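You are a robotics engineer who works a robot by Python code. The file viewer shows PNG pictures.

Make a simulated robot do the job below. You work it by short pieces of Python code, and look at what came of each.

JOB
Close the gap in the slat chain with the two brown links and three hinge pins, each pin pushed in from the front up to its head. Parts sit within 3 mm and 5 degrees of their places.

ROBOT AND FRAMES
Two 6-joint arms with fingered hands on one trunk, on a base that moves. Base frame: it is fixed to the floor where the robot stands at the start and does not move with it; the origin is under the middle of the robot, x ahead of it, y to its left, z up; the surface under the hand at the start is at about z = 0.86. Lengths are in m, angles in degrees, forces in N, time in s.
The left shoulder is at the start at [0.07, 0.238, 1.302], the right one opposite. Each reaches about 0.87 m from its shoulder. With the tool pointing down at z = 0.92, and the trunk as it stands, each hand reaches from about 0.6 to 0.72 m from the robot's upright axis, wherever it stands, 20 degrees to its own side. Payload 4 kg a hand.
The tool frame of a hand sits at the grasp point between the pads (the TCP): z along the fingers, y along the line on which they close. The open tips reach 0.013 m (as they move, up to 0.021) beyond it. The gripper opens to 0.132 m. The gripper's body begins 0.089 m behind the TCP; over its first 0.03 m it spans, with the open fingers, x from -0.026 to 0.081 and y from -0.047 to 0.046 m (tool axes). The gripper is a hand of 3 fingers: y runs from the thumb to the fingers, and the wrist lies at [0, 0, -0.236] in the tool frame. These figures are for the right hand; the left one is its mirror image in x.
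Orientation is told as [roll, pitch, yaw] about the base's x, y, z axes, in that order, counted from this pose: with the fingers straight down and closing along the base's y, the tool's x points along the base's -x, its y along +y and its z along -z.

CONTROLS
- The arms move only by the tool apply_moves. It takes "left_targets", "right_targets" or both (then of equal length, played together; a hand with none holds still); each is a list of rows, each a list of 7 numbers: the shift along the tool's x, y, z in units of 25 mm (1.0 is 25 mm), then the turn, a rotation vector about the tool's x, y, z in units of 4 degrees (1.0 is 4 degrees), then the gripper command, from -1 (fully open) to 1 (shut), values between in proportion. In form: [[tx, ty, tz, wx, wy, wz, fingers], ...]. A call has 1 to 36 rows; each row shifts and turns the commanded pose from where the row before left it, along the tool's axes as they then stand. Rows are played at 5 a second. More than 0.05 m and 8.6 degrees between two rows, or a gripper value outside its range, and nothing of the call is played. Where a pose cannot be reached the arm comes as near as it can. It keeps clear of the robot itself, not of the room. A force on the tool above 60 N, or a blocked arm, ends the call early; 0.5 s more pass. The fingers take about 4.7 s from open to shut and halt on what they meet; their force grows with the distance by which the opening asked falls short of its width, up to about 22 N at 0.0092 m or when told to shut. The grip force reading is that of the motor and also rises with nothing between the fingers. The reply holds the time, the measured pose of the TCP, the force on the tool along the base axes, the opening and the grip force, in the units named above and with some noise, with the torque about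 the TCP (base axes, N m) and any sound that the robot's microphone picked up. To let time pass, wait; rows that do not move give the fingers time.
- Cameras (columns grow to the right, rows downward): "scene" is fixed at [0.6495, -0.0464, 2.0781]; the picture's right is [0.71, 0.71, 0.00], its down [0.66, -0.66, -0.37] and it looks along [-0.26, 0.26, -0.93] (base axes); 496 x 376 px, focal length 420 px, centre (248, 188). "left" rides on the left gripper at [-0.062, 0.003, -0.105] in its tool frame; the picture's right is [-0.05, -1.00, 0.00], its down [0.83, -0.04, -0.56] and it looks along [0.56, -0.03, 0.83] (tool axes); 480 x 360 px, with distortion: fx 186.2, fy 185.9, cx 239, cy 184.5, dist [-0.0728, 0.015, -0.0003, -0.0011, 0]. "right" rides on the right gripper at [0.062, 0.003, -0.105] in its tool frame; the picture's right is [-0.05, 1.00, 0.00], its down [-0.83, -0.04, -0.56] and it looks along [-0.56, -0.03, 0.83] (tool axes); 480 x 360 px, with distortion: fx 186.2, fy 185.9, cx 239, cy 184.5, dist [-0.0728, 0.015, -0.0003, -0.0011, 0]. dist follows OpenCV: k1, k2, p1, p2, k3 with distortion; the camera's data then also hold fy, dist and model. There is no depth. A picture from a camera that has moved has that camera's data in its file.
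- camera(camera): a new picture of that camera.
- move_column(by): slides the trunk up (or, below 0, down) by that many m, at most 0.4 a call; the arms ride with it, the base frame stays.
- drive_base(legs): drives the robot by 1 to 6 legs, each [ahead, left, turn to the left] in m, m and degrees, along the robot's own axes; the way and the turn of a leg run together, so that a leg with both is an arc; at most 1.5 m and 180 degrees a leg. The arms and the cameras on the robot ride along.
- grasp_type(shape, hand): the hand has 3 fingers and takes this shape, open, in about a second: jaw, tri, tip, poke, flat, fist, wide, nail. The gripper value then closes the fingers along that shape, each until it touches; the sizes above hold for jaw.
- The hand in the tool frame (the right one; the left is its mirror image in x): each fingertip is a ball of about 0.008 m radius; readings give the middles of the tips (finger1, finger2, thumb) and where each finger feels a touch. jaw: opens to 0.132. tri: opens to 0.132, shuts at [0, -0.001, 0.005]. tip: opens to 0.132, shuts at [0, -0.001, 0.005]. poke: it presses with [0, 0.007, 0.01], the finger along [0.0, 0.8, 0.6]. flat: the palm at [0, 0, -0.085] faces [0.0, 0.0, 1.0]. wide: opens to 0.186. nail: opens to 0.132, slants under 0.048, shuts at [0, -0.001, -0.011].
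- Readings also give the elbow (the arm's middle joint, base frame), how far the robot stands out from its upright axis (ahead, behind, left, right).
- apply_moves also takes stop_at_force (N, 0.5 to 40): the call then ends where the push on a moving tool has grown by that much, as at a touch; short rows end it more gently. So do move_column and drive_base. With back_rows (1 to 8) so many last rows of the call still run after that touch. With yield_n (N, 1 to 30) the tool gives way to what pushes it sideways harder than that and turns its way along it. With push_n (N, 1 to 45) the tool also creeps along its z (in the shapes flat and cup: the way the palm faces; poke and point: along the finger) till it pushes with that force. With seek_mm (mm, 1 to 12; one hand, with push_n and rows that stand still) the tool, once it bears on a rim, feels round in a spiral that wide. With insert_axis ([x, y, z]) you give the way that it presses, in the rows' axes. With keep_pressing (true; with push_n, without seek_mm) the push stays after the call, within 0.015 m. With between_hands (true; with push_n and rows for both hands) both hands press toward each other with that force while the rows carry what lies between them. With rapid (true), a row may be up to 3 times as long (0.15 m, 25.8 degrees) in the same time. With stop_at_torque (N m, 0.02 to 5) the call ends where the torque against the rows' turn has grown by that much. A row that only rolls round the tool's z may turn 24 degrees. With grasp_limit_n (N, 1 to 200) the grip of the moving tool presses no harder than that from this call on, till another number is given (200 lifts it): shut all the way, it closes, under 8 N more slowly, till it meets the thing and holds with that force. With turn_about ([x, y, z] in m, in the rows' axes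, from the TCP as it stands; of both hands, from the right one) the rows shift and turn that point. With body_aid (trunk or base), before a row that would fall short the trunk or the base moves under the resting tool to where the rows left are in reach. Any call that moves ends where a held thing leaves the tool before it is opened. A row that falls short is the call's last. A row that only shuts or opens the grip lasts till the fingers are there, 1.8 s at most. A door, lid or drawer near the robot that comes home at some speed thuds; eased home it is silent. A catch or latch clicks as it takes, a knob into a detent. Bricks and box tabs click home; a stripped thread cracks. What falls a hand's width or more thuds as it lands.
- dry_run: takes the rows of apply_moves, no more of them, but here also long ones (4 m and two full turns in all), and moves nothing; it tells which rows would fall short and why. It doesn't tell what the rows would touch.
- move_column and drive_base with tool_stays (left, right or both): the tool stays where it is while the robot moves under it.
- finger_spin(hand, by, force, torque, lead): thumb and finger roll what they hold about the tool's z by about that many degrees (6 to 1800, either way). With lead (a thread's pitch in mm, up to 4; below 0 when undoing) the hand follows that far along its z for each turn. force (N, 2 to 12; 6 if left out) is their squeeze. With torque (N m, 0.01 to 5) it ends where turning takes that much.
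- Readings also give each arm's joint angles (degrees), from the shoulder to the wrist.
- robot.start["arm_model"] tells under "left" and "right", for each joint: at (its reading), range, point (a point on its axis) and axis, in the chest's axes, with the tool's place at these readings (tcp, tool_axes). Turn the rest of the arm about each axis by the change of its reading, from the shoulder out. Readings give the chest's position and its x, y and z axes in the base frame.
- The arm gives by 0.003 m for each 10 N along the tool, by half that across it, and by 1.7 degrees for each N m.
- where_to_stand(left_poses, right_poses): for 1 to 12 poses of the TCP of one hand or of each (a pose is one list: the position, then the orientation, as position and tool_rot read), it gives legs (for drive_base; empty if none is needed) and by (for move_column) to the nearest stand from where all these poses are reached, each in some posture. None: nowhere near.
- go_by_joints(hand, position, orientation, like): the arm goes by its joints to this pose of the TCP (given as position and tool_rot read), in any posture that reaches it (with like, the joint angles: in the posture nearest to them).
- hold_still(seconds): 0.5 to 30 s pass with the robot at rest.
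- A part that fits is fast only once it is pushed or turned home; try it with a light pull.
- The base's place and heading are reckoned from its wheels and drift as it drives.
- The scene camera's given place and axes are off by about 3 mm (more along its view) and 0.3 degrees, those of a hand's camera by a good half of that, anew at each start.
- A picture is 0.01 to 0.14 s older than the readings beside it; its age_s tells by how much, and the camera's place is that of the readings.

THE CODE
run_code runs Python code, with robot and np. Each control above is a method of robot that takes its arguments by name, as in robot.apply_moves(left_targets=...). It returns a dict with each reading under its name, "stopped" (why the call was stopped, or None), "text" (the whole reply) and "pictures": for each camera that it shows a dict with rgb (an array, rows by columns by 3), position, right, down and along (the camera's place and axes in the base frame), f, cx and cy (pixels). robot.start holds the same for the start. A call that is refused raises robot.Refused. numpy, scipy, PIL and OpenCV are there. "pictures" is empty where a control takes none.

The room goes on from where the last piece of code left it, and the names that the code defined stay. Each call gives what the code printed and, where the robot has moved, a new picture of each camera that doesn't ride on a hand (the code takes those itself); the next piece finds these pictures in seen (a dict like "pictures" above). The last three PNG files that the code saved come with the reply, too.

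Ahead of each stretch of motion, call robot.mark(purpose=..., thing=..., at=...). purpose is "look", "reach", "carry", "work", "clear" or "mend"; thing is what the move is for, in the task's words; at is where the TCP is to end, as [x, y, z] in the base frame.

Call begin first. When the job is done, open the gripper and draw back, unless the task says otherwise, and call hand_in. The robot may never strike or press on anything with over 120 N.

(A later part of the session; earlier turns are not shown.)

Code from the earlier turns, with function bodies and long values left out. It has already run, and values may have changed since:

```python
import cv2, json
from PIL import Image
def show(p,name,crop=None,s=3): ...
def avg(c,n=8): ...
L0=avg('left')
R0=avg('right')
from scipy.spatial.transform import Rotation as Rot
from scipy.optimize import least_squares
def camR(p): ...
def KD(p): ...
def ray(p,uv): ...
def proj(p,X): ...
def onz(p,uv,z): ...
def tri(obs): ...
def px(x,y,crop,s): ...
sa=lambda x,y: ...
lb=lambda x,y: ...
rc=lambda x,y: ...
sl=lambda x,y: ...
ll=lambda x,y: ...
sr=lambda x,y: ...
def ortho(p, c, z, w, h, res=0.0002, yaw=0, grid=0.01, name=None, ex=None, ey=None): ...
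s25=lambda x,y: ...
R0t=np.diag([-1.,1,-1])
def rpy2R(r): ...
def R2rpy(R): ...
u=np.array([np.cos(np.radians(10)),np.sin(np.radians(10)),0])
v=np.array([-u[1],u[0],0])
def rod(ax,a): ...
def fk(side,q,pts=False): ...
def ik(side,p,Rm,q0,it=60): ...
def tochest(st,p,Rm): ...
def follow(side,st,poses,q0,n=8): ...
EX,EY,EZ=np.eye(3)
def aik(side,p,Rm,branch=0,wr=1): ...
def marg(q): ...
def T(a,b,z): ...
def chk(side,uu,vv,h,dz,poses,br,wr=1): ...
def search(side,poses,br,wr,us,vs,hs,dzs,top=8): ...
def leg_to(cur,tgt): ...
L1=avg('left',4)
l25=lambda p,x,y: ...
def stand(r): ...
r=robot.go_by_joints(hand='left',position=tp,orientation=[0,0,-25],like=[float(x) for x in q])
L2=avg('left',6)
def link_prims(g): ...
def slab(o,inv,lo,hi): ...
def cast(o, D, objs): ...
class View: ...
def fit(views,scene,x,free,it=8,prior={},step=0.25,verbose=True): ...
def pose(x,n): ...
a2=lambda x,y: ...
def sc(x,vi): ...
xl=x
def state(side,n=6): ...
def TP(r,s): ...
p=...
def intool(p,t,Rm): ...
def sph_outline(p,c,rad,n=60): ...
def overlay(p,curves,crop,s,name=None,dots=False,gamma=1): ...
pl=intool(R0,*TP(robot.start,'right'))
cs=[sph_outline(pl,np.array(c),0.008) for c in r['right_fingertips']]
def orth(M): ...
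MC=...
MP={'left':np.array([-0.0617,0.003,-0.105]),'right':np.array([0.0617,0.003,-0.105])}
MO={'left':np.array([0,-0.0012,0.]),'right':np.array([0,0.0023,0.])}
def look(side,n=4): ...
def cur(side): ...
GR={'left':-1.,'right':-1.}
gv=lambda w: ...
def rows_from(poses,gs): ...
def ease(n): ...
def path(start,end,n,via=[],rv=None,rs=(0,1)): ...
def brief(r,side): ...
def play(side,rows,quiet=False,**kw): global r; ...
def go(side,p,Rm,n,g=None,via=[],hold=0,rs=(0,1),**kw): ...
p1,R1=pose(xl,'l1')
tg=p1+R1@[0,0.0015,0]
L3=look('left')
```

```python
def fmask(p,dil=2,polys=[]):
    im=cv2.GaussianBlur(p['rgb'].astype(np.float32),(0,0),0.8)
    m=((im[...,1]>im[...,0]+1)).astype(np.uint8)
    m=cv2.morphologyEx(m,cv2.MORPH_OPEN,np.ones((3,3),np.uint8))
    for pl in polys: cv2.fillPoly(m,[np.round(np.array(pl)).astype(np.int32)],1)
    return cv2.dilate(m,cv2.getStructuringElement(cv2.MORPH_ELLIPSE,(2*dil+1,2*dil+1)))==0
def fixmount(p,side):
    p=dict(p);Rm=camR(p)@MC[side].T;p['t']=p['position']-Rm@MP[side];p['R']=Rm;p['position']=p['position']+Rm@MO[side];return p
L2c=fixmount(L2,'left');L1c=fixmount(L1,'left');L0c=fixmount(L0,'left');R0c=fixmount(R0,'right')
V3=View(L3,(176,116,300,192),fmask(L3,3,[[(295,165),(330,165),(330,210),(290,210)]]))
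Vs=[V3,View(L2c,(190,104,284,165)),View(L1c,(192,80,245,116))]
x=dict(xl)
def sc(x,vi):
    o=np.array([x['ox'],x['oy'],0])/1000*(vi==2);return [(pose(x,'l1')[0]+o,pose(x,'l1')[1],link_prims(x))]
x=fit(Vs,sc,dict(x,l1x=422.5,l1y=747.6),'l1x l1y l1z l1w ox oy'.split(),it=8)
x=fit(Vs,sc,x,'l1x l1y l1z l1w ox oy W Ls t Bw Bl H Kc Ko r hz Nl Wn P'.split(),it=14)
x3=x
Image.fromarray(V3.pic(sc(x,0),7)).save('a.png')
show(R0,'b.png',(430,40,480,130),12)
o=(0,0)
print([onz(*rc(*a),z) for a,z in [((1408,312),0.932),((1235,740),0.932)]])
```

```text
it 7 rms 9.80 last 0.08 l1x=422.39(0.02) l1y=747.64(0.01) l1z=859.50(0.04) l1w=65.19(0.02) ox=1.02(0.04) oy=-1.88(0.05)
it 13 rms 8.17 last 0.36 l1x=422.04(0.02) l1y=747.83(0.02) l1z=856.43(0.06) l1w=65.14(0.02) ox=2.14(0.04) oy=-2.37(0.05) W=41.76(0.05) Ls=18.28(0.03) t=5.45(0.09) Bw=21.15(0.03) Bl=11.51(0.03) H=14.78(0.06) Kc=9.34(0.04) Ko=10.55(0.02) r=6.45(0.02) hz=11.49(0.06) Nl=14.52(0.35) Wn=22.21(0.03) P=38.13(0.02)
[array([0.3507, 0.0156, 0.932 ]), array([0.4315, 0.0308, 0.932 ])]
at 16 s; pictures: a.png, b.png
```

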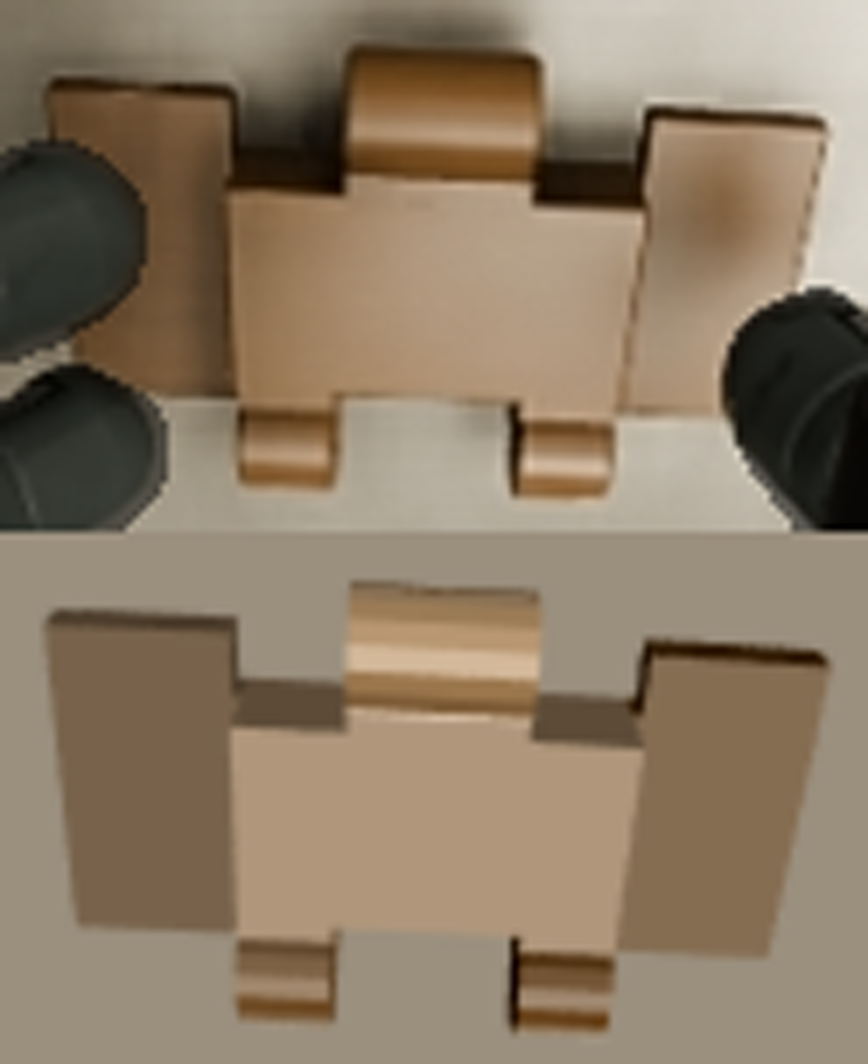

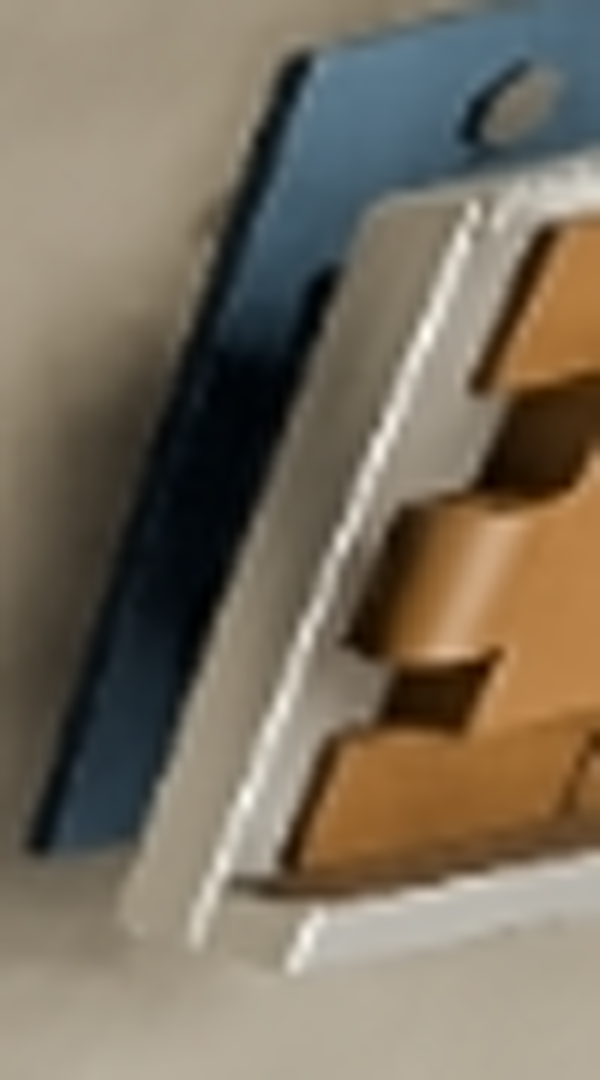

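```python
def onplane(p,uv,n,d0):
    d=ray(p,uv);return p['position']+d*(d0-p['position']@n)/(d@n)
pl=intool(L3,L3['t'],L3['R'])
for nm,uv,xx in [('f1',(55,237),-0.0215),('f2',(100,453),0.0025),('th',(1050,398),-0.0105)]:
    print(nm,onplane(pl,px(*uv,(140,110),6),EX,xx),onplane(pl,px(*uv,(140,110),6),EX,xx-0.001))
pl2=intool(L2c,L2c['t'],L2c['R'])
for nm,uv,xx in [('f1',(266,374),-0.0215),('f1m',(212,457),-0.0225),('th',(903,448),-0.0105),('thm',(928,535),-0.0115)]:
    print(nm,onplane(pl2,px(*uv,(0,0),2.5),EX,xx))
show(L3,'a.png',s=2.5)
f=onz(R0c,px(196,948,(430,40),12),0.928);print(f,proj(R0c,[f,f+[0,0,.01],f+[0,0,.014],f+[0,0,.016]]),px(290,972,(430,40),12))
for a,z in [((196,948),.928),((225,880),.928),((290,972),.943),((318,905),.943),((295,872),.932),((552,230),.932),((475,200),.928),((360,210),.916)]:
    q=onz(R0c,px(*a,(430,40),12),z);print(a,q@u,q@v)
```

```text
f1 [-0.0215  0.047  -0.015 ] [-0.0225  0.0459 -0.0173]
f2 [ 0.0025  0.0483 -0.0133] [ 0.0015  0.0475 -0.0148]
th [-0.0105 -0.0435 -0.0163] [-0.0115 -0.0426 -0.018 ]
f1 [-0.0215  0.0689 -0.0172]
f1m [-0.0225  0.0574 -0.0494]
th [-0.0105 -0.0711 -0.0171]
thm [-0.0115 -0.0576 -0.048 ]
[0.4439 0.0287 0.928 ] [[445.875  118.5417]
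 [450.945  119.9371]
 [453.0505 120.5124]
 [454.1209 120.8038]] [453.7083 120.5417]
(196, 948) 0.4421734626324116 -0.04885529541455248
(225, 880) 0.43180840059284026 -0.048238686101858906
(290, 972) 0.44199262588679084 -0.0487079512312109
(318, 905) 0.43203169077680526 -0.04854692272182637
(295, 872) 0.4310147513863316 -0.04189583750353748
(552, 230) 0.348671903454647 -0.043173249965913436
(475, 200) 0.343514683653174 -0.05039738080438302
(360, 210) 0.34347852707624127 -0.05255412200725621
at 16 s; pictures: a.png
```

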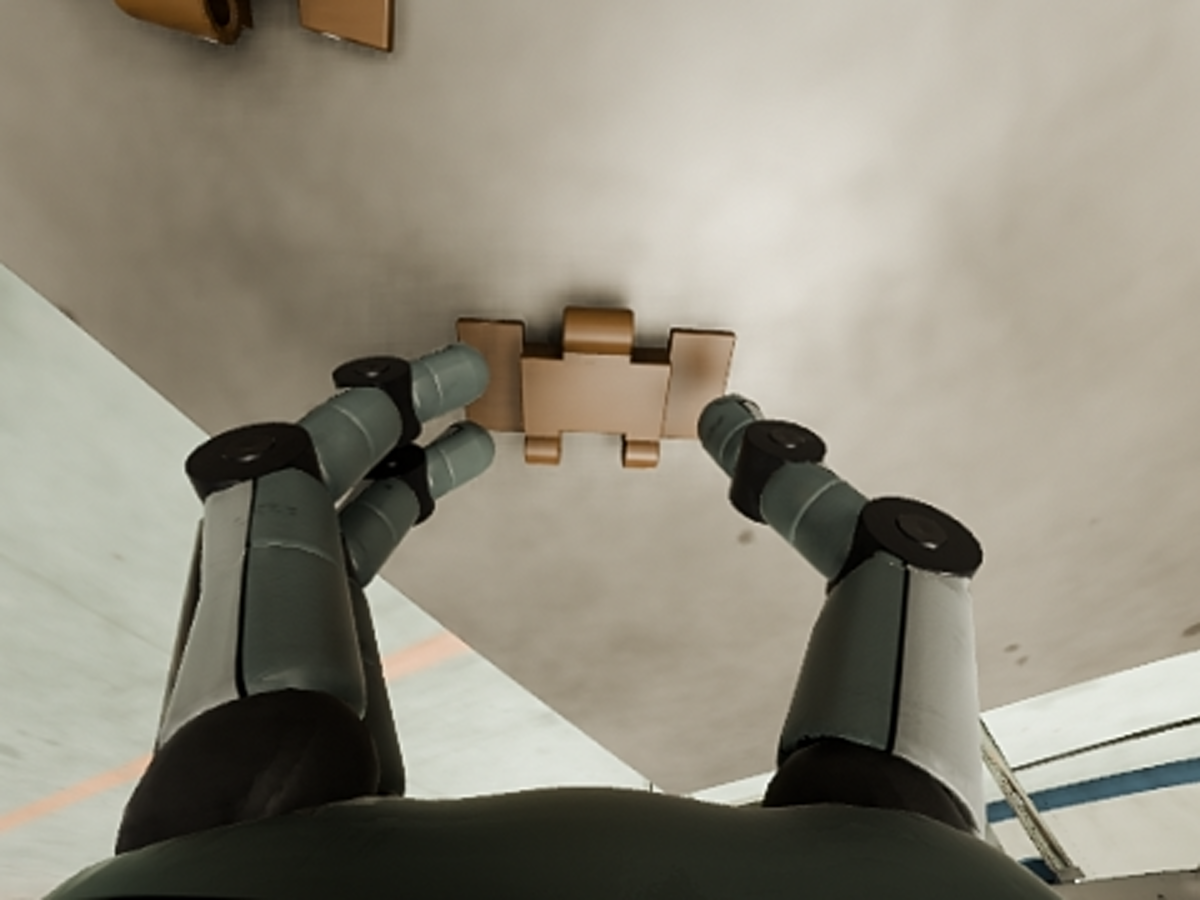

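```python
from scipy.ndimage import map_coordinates,gaussian_filter1d
def edge_pts(p,uv,nrm,rng=4):
    s=np.arange(-rng,rng+.01,0.1);out=[]
    for a,n in zip(uv,nrm):
        q=a+s[:,None]*n
        pr=np.stack([map_coordinates(p['rgb'][...,c],[q[:,1],q[:,0]],order=1) for c in range(3)],1)
        g=np.linalg.norm(gaussian_filter1d(pr,5,axis=0,order=1),axis=1);out.append(q[g.argmax()])
    return np.array(out)
def arc(p,c,rad,a0,a1,n=25,rng=3):
    th=np.radians(np.linspace(a0,a1,n));nr=np.c_[np.cos(th),-np.sin(th)];return edge_pts(p,np.array(c)+rad*nr,nr,rng)
tips3=[[-0.012,0.0360,0.005],[0.012,0.0358,0.005],[0,-0.0367,0.004]];tips2=[[-0.012,0.074,0.005],[0.012,0.074,0.005],[0,-0.075,0.004]]
obs=[(pl,arc(pl,px(263,235,(140,110),6),11.6,-50,90),tips3[0],0),(pl,arc(pl,px(286,411,(140,110),6),10.2,-50,90),tips3[1],0),(pl,arc(pl,px(905,357,(140,110),6),11.6,90,200),tips3[2],1),
(pl2,arc(pl2,px(295,222,(95,125),10),12.3,-20,90),tips2[0],0),(pl2,arc(pl2,px(392,525,(95,125),10),10.6,-15,85),tips2[1],0),(pl2,arc(pl2,px(245,335,(320,140),10),12.3,90,195),tips2[2],1)]
def sres(z,obs):
    o=[]
    for p,uv,c,th in obs:
        d=np.array([ray(p,a) for a in uv]);w=np.array(c)-(p['position']+z[:3]/1000)
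        o.append(np.linalg.norm(np.cross(d,w),axis=1)*1000-z[3+th])
    return np.concatenate(o)
s_=least_squares(sres,[0,0,0,8,9],args=(obs,),loss='soft_l1',f_scale=0.2);print(s_.x,s_.fun.std())
s_=least_squares(lambda z:sres(np.r_[z,8,8.8],obs),[0,0,0],loss='soft_l1',f_scale=0.2);print(s_.x,s_.fun.std())
q=dict(pl,position=pl['position']+s_.x/1000)
overlay(q,[sph_outline(q,np.array(c),rr_) for c,rr_ in zip(tips3,[.008,.008,.0088])],(150,120,320,205),8,'a.png',dots=True)
```

```text
[ 1.7934  0.1489 -0.4633  8.0634  8.6507] 0.26997153198347446
[ 1.7955  0.2812 -0.3606] 0.26869525210629985
at 16 s; pictures: a.png
```

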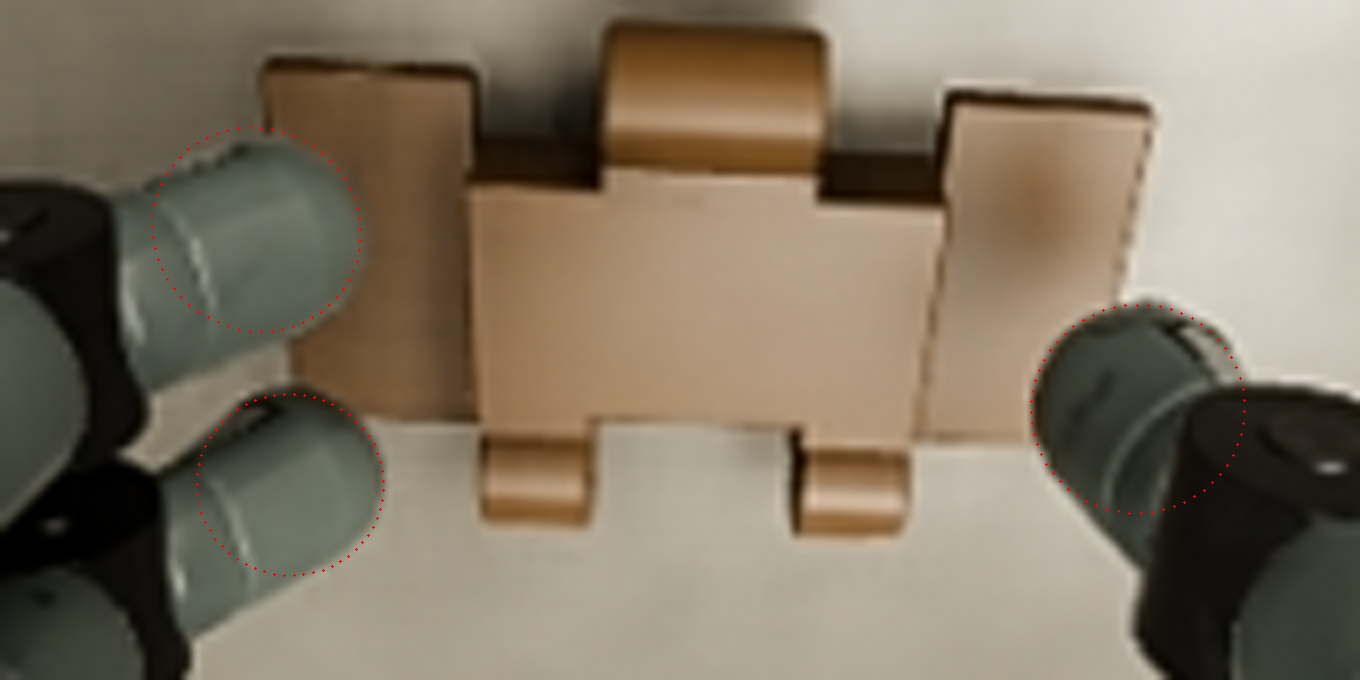

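```python
MO['left']=np.array([0.0018,-0.001,-0.0004])
def steps(side,pts,Rm=None,g=None,hold=0,**kw):
    g=GR[side] if g is None else g;st=cur(side);Rm=st[1] if Rm is None else Rm
    return play(side,rows_from([st]+[(np.array(p),Rm) for p in pts],[g]*len(pts))+[[0,0,0,0,0,0,g]]*hold,**kw)
robot.mark(purpose='reach',thing='first brown link',at=[0.4194,0.7493,0.877])
steps('left',[[0.4206,0.7487,0.888]]+[[0.4194,0.7493,z] for z in [0.884,0.881,0.879,0.878,0.877,0.8762,0.8754,0.8746,0.874]],rpy2R([0,0,-24.8]),g=gv(0.050),stop_at_force=2)
L4=look('left');print(L4['t'],R2rpy(L4['R']));show(L4,'a.png',(140,110,340,260),6)
```

```text
time_s: 18.2
left_position: [0.42, 0.75, 0.8776]
left_tool_rot: [0.4, 0.4, -24.6]
left_ft_force: [-0.4, -0.3, -0.2]
left_moment: [0.03, -0.01, 0.0]
left_gripper_width: 0.0497
left_gripper_force: 0.1
left_shape: jaw
left_fingertips: [[-0.0122, 0.0326, 0.0051], [0.0116, 0.0333, 0.0055], [0.0004, -0.034, 0.0043]]
left_joint angles: [-5.3, 52.3, 0.0, 89.8, 52.0, -84.9, 100.9]
left_elbow: [0.1505, 0.911, 1.1658]
left joints allow a turn about the tool's z of: [270.0, -70.0]
chest position: [-0.2, 0.5574, 1.3616]
stopped in row 8 (left hand): the force on the tool changed by as much as was asked; the commanded pose now lies on the row's line, as far along as the tool got
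[0.42   0.7505 0.8782] [  0.3414   0.3135 -24.5486]
at 18 s; pictures: scene, a.png
```

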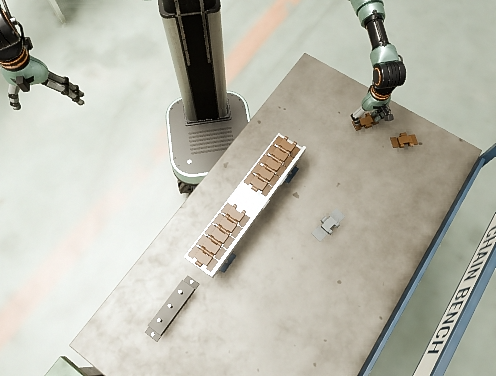

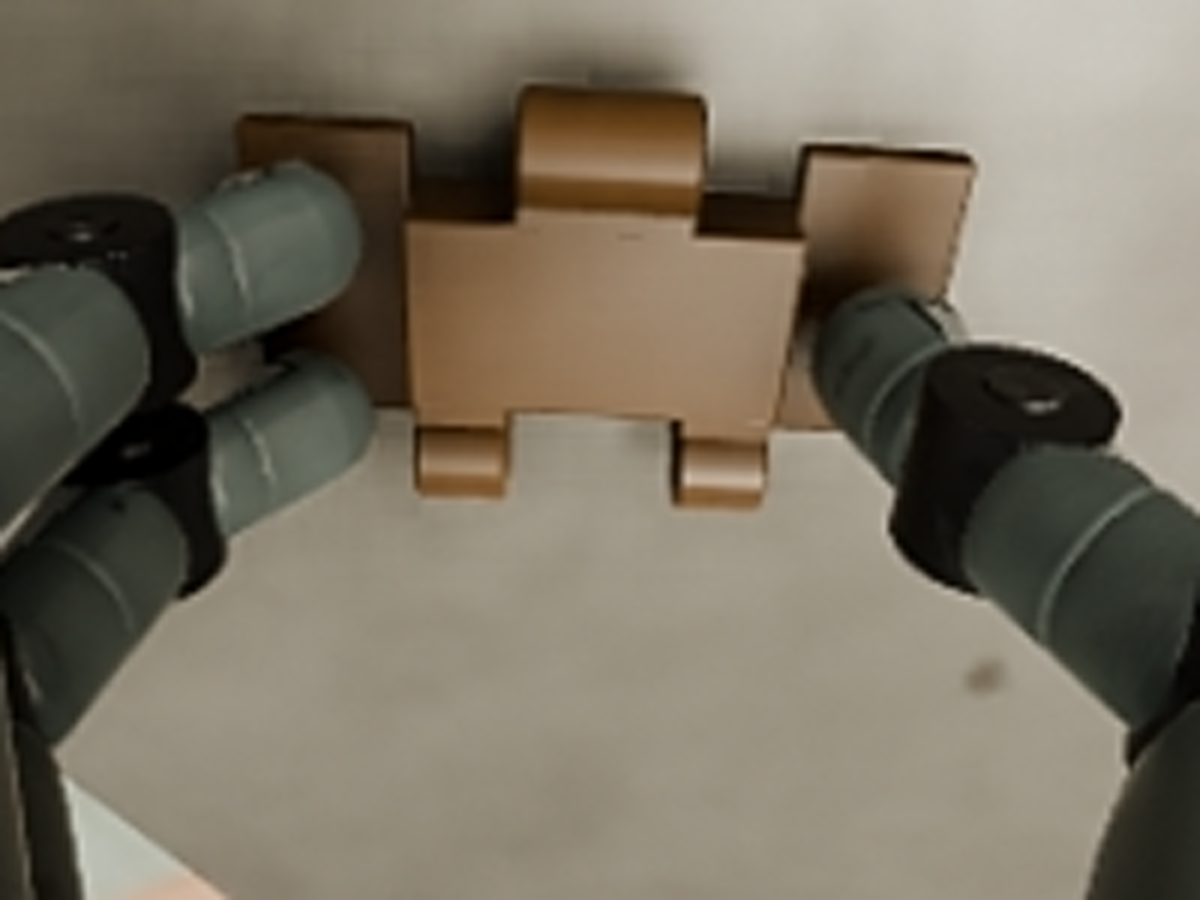

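```python
G=dict(W=41.25,Ls=18.15,t=4.0,Bw=21,Bl=11.5,H=14.0,Kc=9.3,Ko=10.5,r=6.3,hz=10.2,Nl=14.2,Wn=22,P=38.1,rb=3.5)
def tool_view(p): return intool(p,p['t'],p['R'])
def fit_held(p,x0,roi,polys,free='hx hy hz_ hw',show_=True,extra=''):
    V=View(tool_view(p),roi,fmask(p,3,polys))
    def sc(x,vi):
        a,Rm=pose(x,'k');return [(R0t@a,R0t@Rm,link_prims(x))]
    V.hp=4;V.mb=cv2.GaussianBlur(V.m,(0,0),4)+1e-6;V.I=V.F(V.img)
    x=fit([V],sc,dict(G,**x0),'kx ky kz kw'.split(),it=8,step=0.5,verbose=False)
    x=fit([V],sc,x,('kx ky kz kw '+extra).split(),it=8)
    if show_: Image.fromarray(V.pic(sc(x,0),6)).save('a.png')
    return x
thp=[[(290,165),(330,165),(330,210),(285,210)]]
xk=fit_held(L4,dict(kx=1,ky=-1,kz=-18,kw=90),(172,118,308,200),thp)
print(L4['t']+L4['R']@R0t@pose(xk,'k')[0])
print(L4['R'].T@(np.array(r['left_position'])-L4['t']))
```

```text
it 7 rms 9.97 last 0.14 kx=2.31(0.02) ky=-1.35(0.01) kz=-18.66(0.04) kw=89.70(0.02)
[0.4215 0.7485 0.8595]
[-0.0002 -0.0005  0.0006]
at 18 s; pictures: a.png
```

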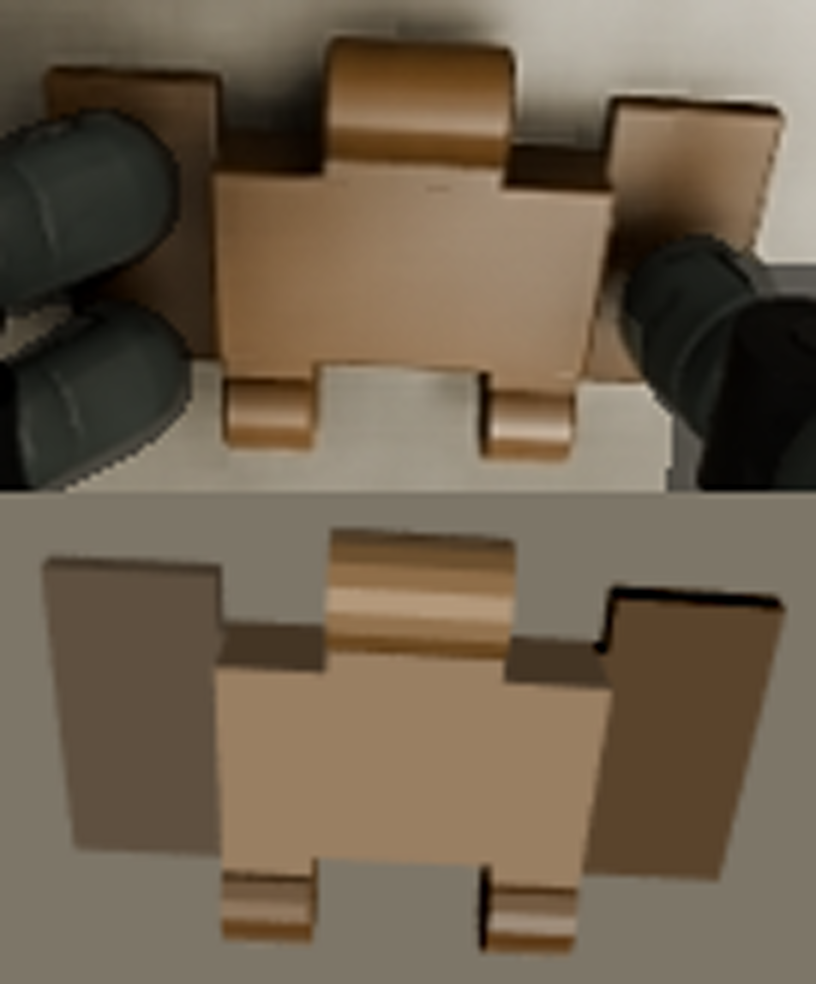

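```python
def tr(dx=0,dy=0,dz=0,rx=0,ry=0,rz=0,g=1): return [dx/25,dy/25,dz/25,rx/4,ry/4,rz/4,g]
robot.mark(purpose='reach',thing='first brown link',at=[0.420,0.749,0.877])
play('left',[tr(-0.6,-1.0,1.5,g=gv(.05)),tr(g=gv(.05)),tr(),tr(),tr()],grasp_limit_n=12)
L5=look('left');print(L5['t'],R2rpy(L5['R']));show(L5,'b.png',(140,110,340,260),6)
xk=fit_held(L5,dict(kx=1.7,ky=0,kz=-17.3,kw=90),(168,118,308,200),thp)
```

```text
time_s: 20.2
left_position: [0.4199, 0.7481, 0.8771]
left_tool_rot: [0.3, 0.4, -24.6]
left_ft_force: [0.6, -0.6, 3.3]
left_mean force: [-0.09, 0.42, 3.94]
left_moment: [-0.05, -0.02, 0.03]
left_gripper_width: 0.0396
left_gripper_force: 11.8
left_shape: jaw
left_fingertips: [[-0.0122, 0.0279, 0.0053], [0.0122, 0.0269, 0.0053], [-0.0004, -0.0278, 0.0041]]
left_touch: [[-0.0118, 0.0229, 0.0056], [0.0093, 0.0229, 0.0063], [-0.0003, -0.0232, 0.0065]]
left_joint angles: [-5.0, 51.9, 0.0, 89.5, 51.7, -85.0, 100.6]
left_elbow: [0.1483, 0.9097, 1.1625]
left joints allow a turn about the tool's z of: [270.0, -70.0]
chest position: [-0.1998, 0.5562, 1.3613]
[0.4198 0.7483 0.878 ] [  0.4195   0.2708 -24.6028]
it 4 rms 10.31 last 0.01 kx=1.56(0.02) ky=-0.24(0.01) kz=-18.87(0.04) kw=89.65(0.02)
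at 20 s; pictures: scene, b.png, a.png
```

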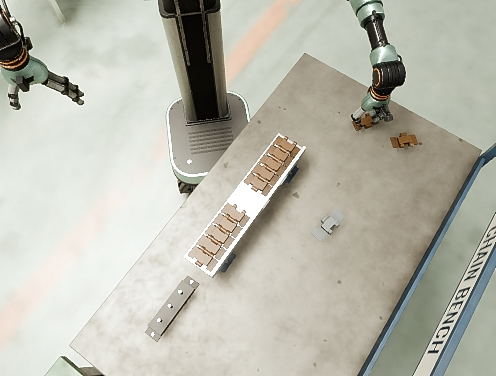

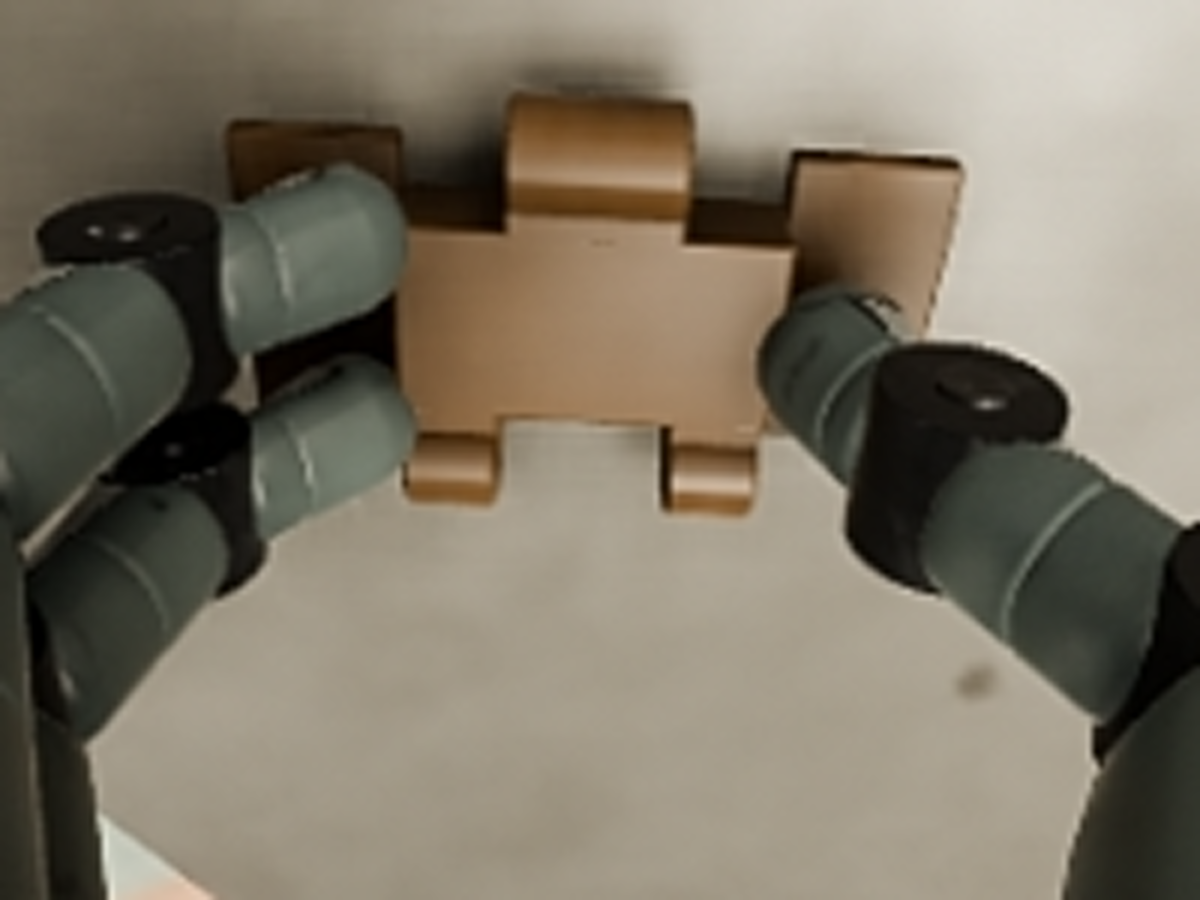

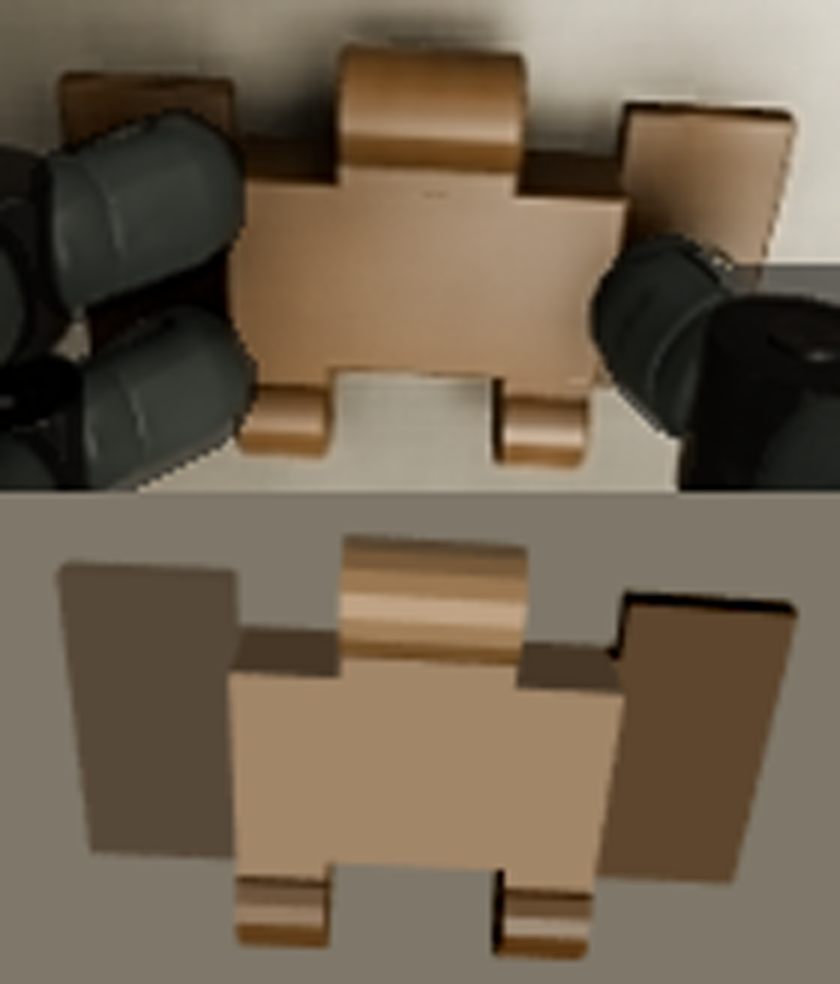

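```python
robot.mark(purpose='carry',thing='first brown link',at=[0.352,0.272,0.946])
play('left',[tr(dz=-2),tr(dz=-4),tr(dz=-7),tr(dz=-7)])
L6=look('left');print(L6['t'],R2rpy(L6['R']));show(L6,'b.png',(140,110,340,260),6)
xk=fit_held(L6,dict(kx=1.6,ky=-.2,kz=-18.8,kw=89.7,kr=0,kp=0),(168,118,308,200),thp,extra='kr kp')
_=fit_held(L5,dict(kx=1.6,ky=-.2,kz=-18.8,kw=89.7,kr=0,kp=0),(168,118,308,200),thp,extra='kr kp',show_=False)
# chain from the picture after the drive
def chain(x,ks,n='c',track=True,heads=True):
    p,Rm=pose(x,n);pr=link_prims(x);ob=[]
    for k in ks:
        hd=[('c',6,-x['Bw']-x.get('hl',9),-x['Bw'],x['P']/2,x['hz'],x.get('hr',5),0)] if heads and k not in (-1.5,5.5,-.5,.5) else []
        ob.append((p+Rm[:,1]*k*x['P']/1000,Rm,pr+hd))
    if track:
        w0=x.get('w0',42);ob.append((p,Rm,[('b',0,(-x.get('f1',46.5),-234,-12),(x.get('w1',52),234,0)),('b',1,(w0,-234,-1),(x.get('w1',52)+.01,234,x.get('wh',15))),('b',2,(-x.get('f1',46.5)-.01,-234,-1),(-x.get('f0',42.5),234,x.get('fh',2)))]))
    return ob
L1c=fixmount(L1,'left')
q=onz(L1c,px(355,882,(330,0),9),0.928);print(q, q+46.5e-3*u-0.234*v)
```

```text
time_s: 21.3
left_position: [0.4202, 0.7481, 0.8963]
left_tool_rot: [0.4, 0.4, -24.6]
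left_ft_force: [-0.3, -0.9, 0.6]
left_moment: [0.02, 0.02, -0.01]
left_gripper_width: 0.0397
left_gripper_force: 12.1
left_shape: jaw
left_fingertips: [[-0.0122, 0.0279, 0.0053], [0.0122, 0.0269, 0.0053], [-0.0004, -0.0278, 0.0041]]
left_touch: [[-0.0123, 0.0219, 0.0056], [0.0103, 0.0227, 0.0062], [-0.0001, -0.0223, 0.006]]
left_joint angles: [-5.7, 54.9, 0.0, 92.1, 54.4, -85.9, 102.8]
left_elbow: [0.152, 0.9184, 1.1747]
left joints allow a turn about the tool's z of: [270.0, -70.0]
chest position: [-0.1999, 0.5579, 1.3626]
[0.419  0.7471 0.8973] [  0.3747   0.3679 -24.5396]
it 7 rms 11.46 last 0.09 kx=1.59(0.03) ky=-0.24(0.02) kz=-19.05(0.04) kw=89.57(0.03) kr=-0.62(0.06) kp=0.08(0.06)
it 1 rms 10.30 last 0.02 kx=1.60(0.02) ky=-0.24(0.02) kz=-18.85(0.04) kw=89.61(0.03) kr=-0.09(0.05) kp=-0.03(0.05)
[0.2696 0.4799 0.928 ] [0.3561 0.2575 0.928 ]
at 21 s; pictures: scene, b.png, a.png
```

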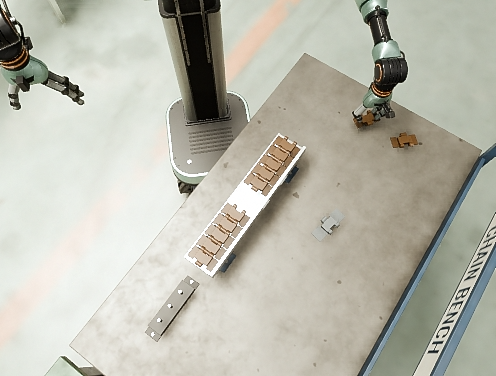

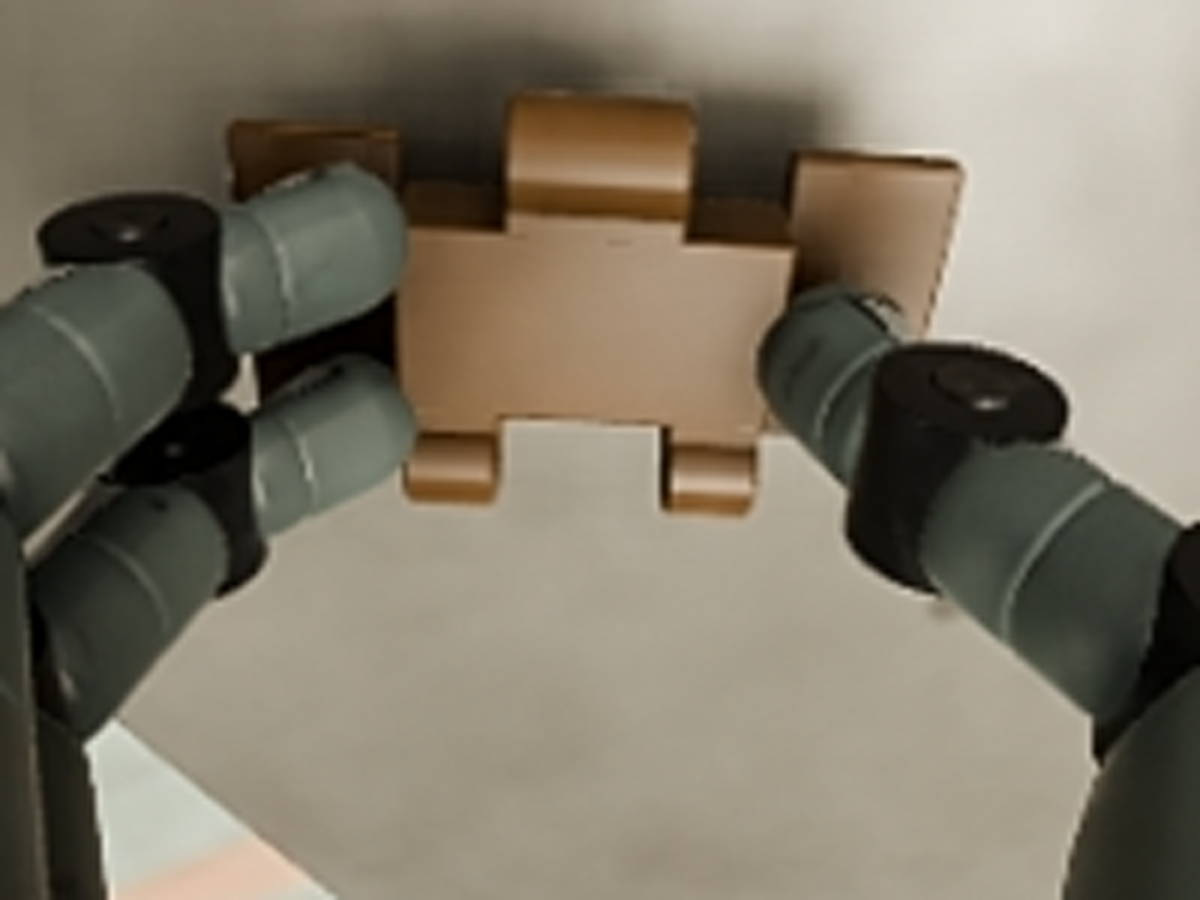

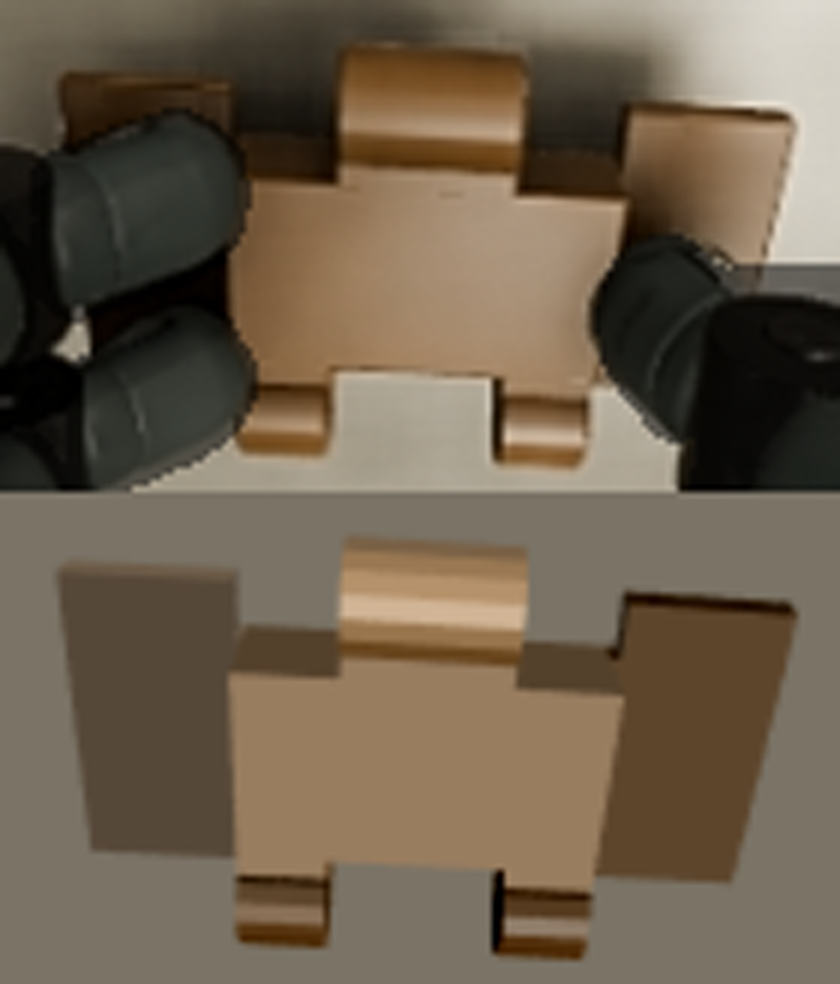

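```python
tg=np.array([0.359,0.242,0.985]);Rg=rpy2R([0,0,-79.7])
rows=rows_from(path(cur('left'),(tg,Rg),22,[[0.42,0.70,0.99],[0.38,0.36,1.01]]),[1]*22)
print(np.abs(np.array(rows)).max(0))
d=robot.dry_run(left_targets=rows);print(d['text'])
```

```text
[1.1978 1.1227 0.4995 0.0025 0.0078 0.8244 1.    ]
left hand would fall short: row 10, 11, 12, 13, 14 (row 10: joint 5 at its end (1 is at the shoulder); short by 0.025 m and 2.0 degrees; another posture of the arm reaches the last pose; with body_aid the robot looks for a place from which the rows are in reach)
left fingertips at the last pose, as now bent (base frame): [[0.386, 0.237, 0.982], [0.382, 0.261, 0.982], [0.33, 0.24, 0.983]]
at 21 s; pictures: scene
```

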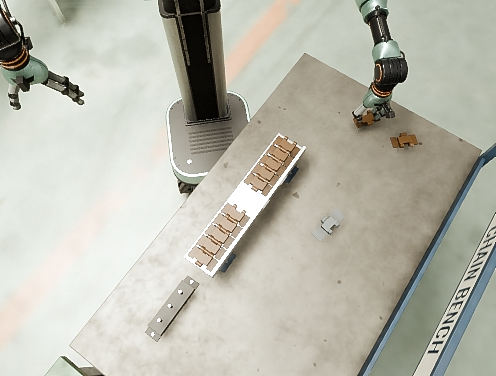

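```python
def jcheck(side,ps,br=0,wr=-1):
    for p,Rm in ps:
        q=aik(side,*tochest(stand(r),p,Rm),br,wr);print(np.round(p,3),'u %.3f v %.3f'%(p@u,p@v),None if q is None else np.round(q))
tg=np.array([0.359,0.242,0.982])
ps=path(cur('left'),(tg,Rg),22,[[0.47,0.66,0.93],[0.50,0.45,0.96],[0.43,0.31,1.0]]);jcheck('left',ps)
rows=rows_from(ps,[1]*22);print(robot.dry_run(left_targets=rows)['text'])
```

```text
[0.419 0.747 0.897] u 0.542 v 0.663 [ -5.  54.   0.  92.  54. -86. 103.]
[0.42  0.745 0.898] u 0.543 v 0.660 [ -5.  54.   0.  92.  53. -87. 102.]
[0.424 0.738 0.9  ] u 0.546 v 0.654 [ -3.  52.   0.  91.  52. -88. 101.]
[0.429 0.727 0.904] u 0.549 v 0.641 [  0.  50.   0.  91.  50. -91.  99.]
[0.436 0.71  0.909] u 0.553 v 0.623 [  4.  46.   0.  90.  46. -94.  96.]
[0.444 0.685 0.916] u 0.557 v 0.598 [  9.  42.   0.  88.  41. -98.  92.]
[0.453 0.653 0.923] u 0.559 v 0.565 [  15.   36.    0.   86.   35. -102.   88.]
[0.459 0.619 0.931] u 0.559 v 0.530 [  20.   30.    0.   84.   29. -105.   83.]
[0.463 0.583 0.938] u 0.557 v 0.494 [  25.   25.    0.   81.   23. -107.   79.]
[0.465 0.546 0.946] u 0.553 v 0.457 [  29.   20.    0.   78.   18. -108.   76.]
[0.464 0.509 0.953] u 0.546 v 0.421 [  33.   15.    0.   75.   13. -108.   73.]
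[0.461 0.473 0.96 ] u 0.536 v 0.386 [  36.   10.    0.   72.    8. -108.   70.]
[0.456 0.438 0.966] u 0.525 v 0.352 [  40.    6.    0.   68.    4. -108.   68.]
[0.448 0.404 0.972] u 0.511 v 0.320 [  42.    2.    0.   64.    1. -107.   66.]
[0.438 0.371 0.977] u 0.496 v 0.290 [  45.   -2.    0.   60.   -2. -106.   65.]
[0.426 0.341 0.982] u 0.479 v 0.262 [  47.   -5.    0.   57.   -4. -104.   63.]
[0.413 0.314 0.984] u 0.461 v 0.237 [  49.   -8.    0.   53.   -6. -103.   62.]
[0.398 0.289 0.986] u 0.442 v 0.215 [  51.  -11.    0.   50.   -7. -102.   61.]
[0.385 0.27  0.986] u 0.426 v 0.200 [  52.  -14.    0.   48.   -8. -100.   60.]
[0.374 0.257 0.985] u 0.413 v 0.189 [ 53. -15.   0.  46.  -9. -99.  59.]
[0.366 0.249 0.984] u 0.403 v 0.181 [ 53. -16.   0.  45. -10. -99.  59.]
[0.361 0.244 0.982] u 0.398 v 0.177 [ 53. -17.   0.  44. -10. -98.  59.]
[0.359 0.242 0.982] u 0.396 v 0.176 [ 53. -17.   0.  44. -10. -98.  58.]
every row is in reach
left fingertips at the last pose, as now bent (base frame): [[0.386, 0.237, 0.979], [0.382, 0.261, 0.979], [0.33, 0.239, 0.98]]
at 21 s; pictures: scene
```

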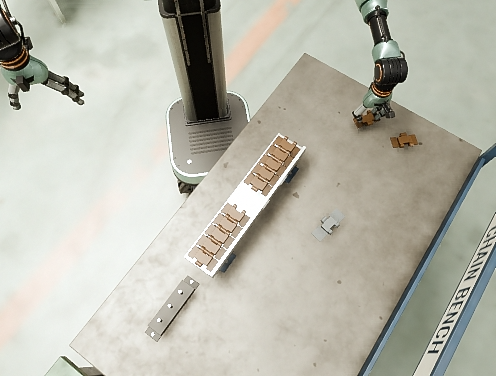

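```python
robot.mark(purpose='carry',thing='first brown link',at=[0.359,0.242,0.946])
play('left',rows)
L7=look('left');print(L7['t'],R2rpy(L7['R']));show(L7,'a.png',s=2.5);show(L7,'b.png',(140,0,340,260),5)
```

```text
time_s: 26.1
left_position: [0.356, 0.2425, 0.9841]
left_tool_rot: [0.2, 0.0, -80.0]
left_ft_force: [0.0, -0.5, -0.5]
left_moment: [0.01, 0.01, 0.01]
left_gripper_width: 0.0397
left_gripper_force: 11.8
left_shape: jaw
left_fingertips: [[-0.0122, 0.0279, 0.0053], [0.0122, 0.0269, 0.0053], [-0.0004, -0.0278, 0.0041]]
left_touch: [[-0.0126, 0.0216, 0.0059], [0.0103, 0.0216, 0.006], [0.0, -0.0222, 0.0052]]
left_joint angles: [51.2, -17.7, 0.0, 48.3, -11.3, -100.3, 57.5]
left_elbow: [0.1436, 0.4837, 1.1933]
left joints allow a turn about the tool's z of: [230.0, -110.0]
chest position: [-0.2012, 0.5559, 1.3622]
[0.3563 0.243  0.9846] [  0.2542  -0.0677 -79.9923]
at 26 s; pictures: scene, a.png, b.png
```

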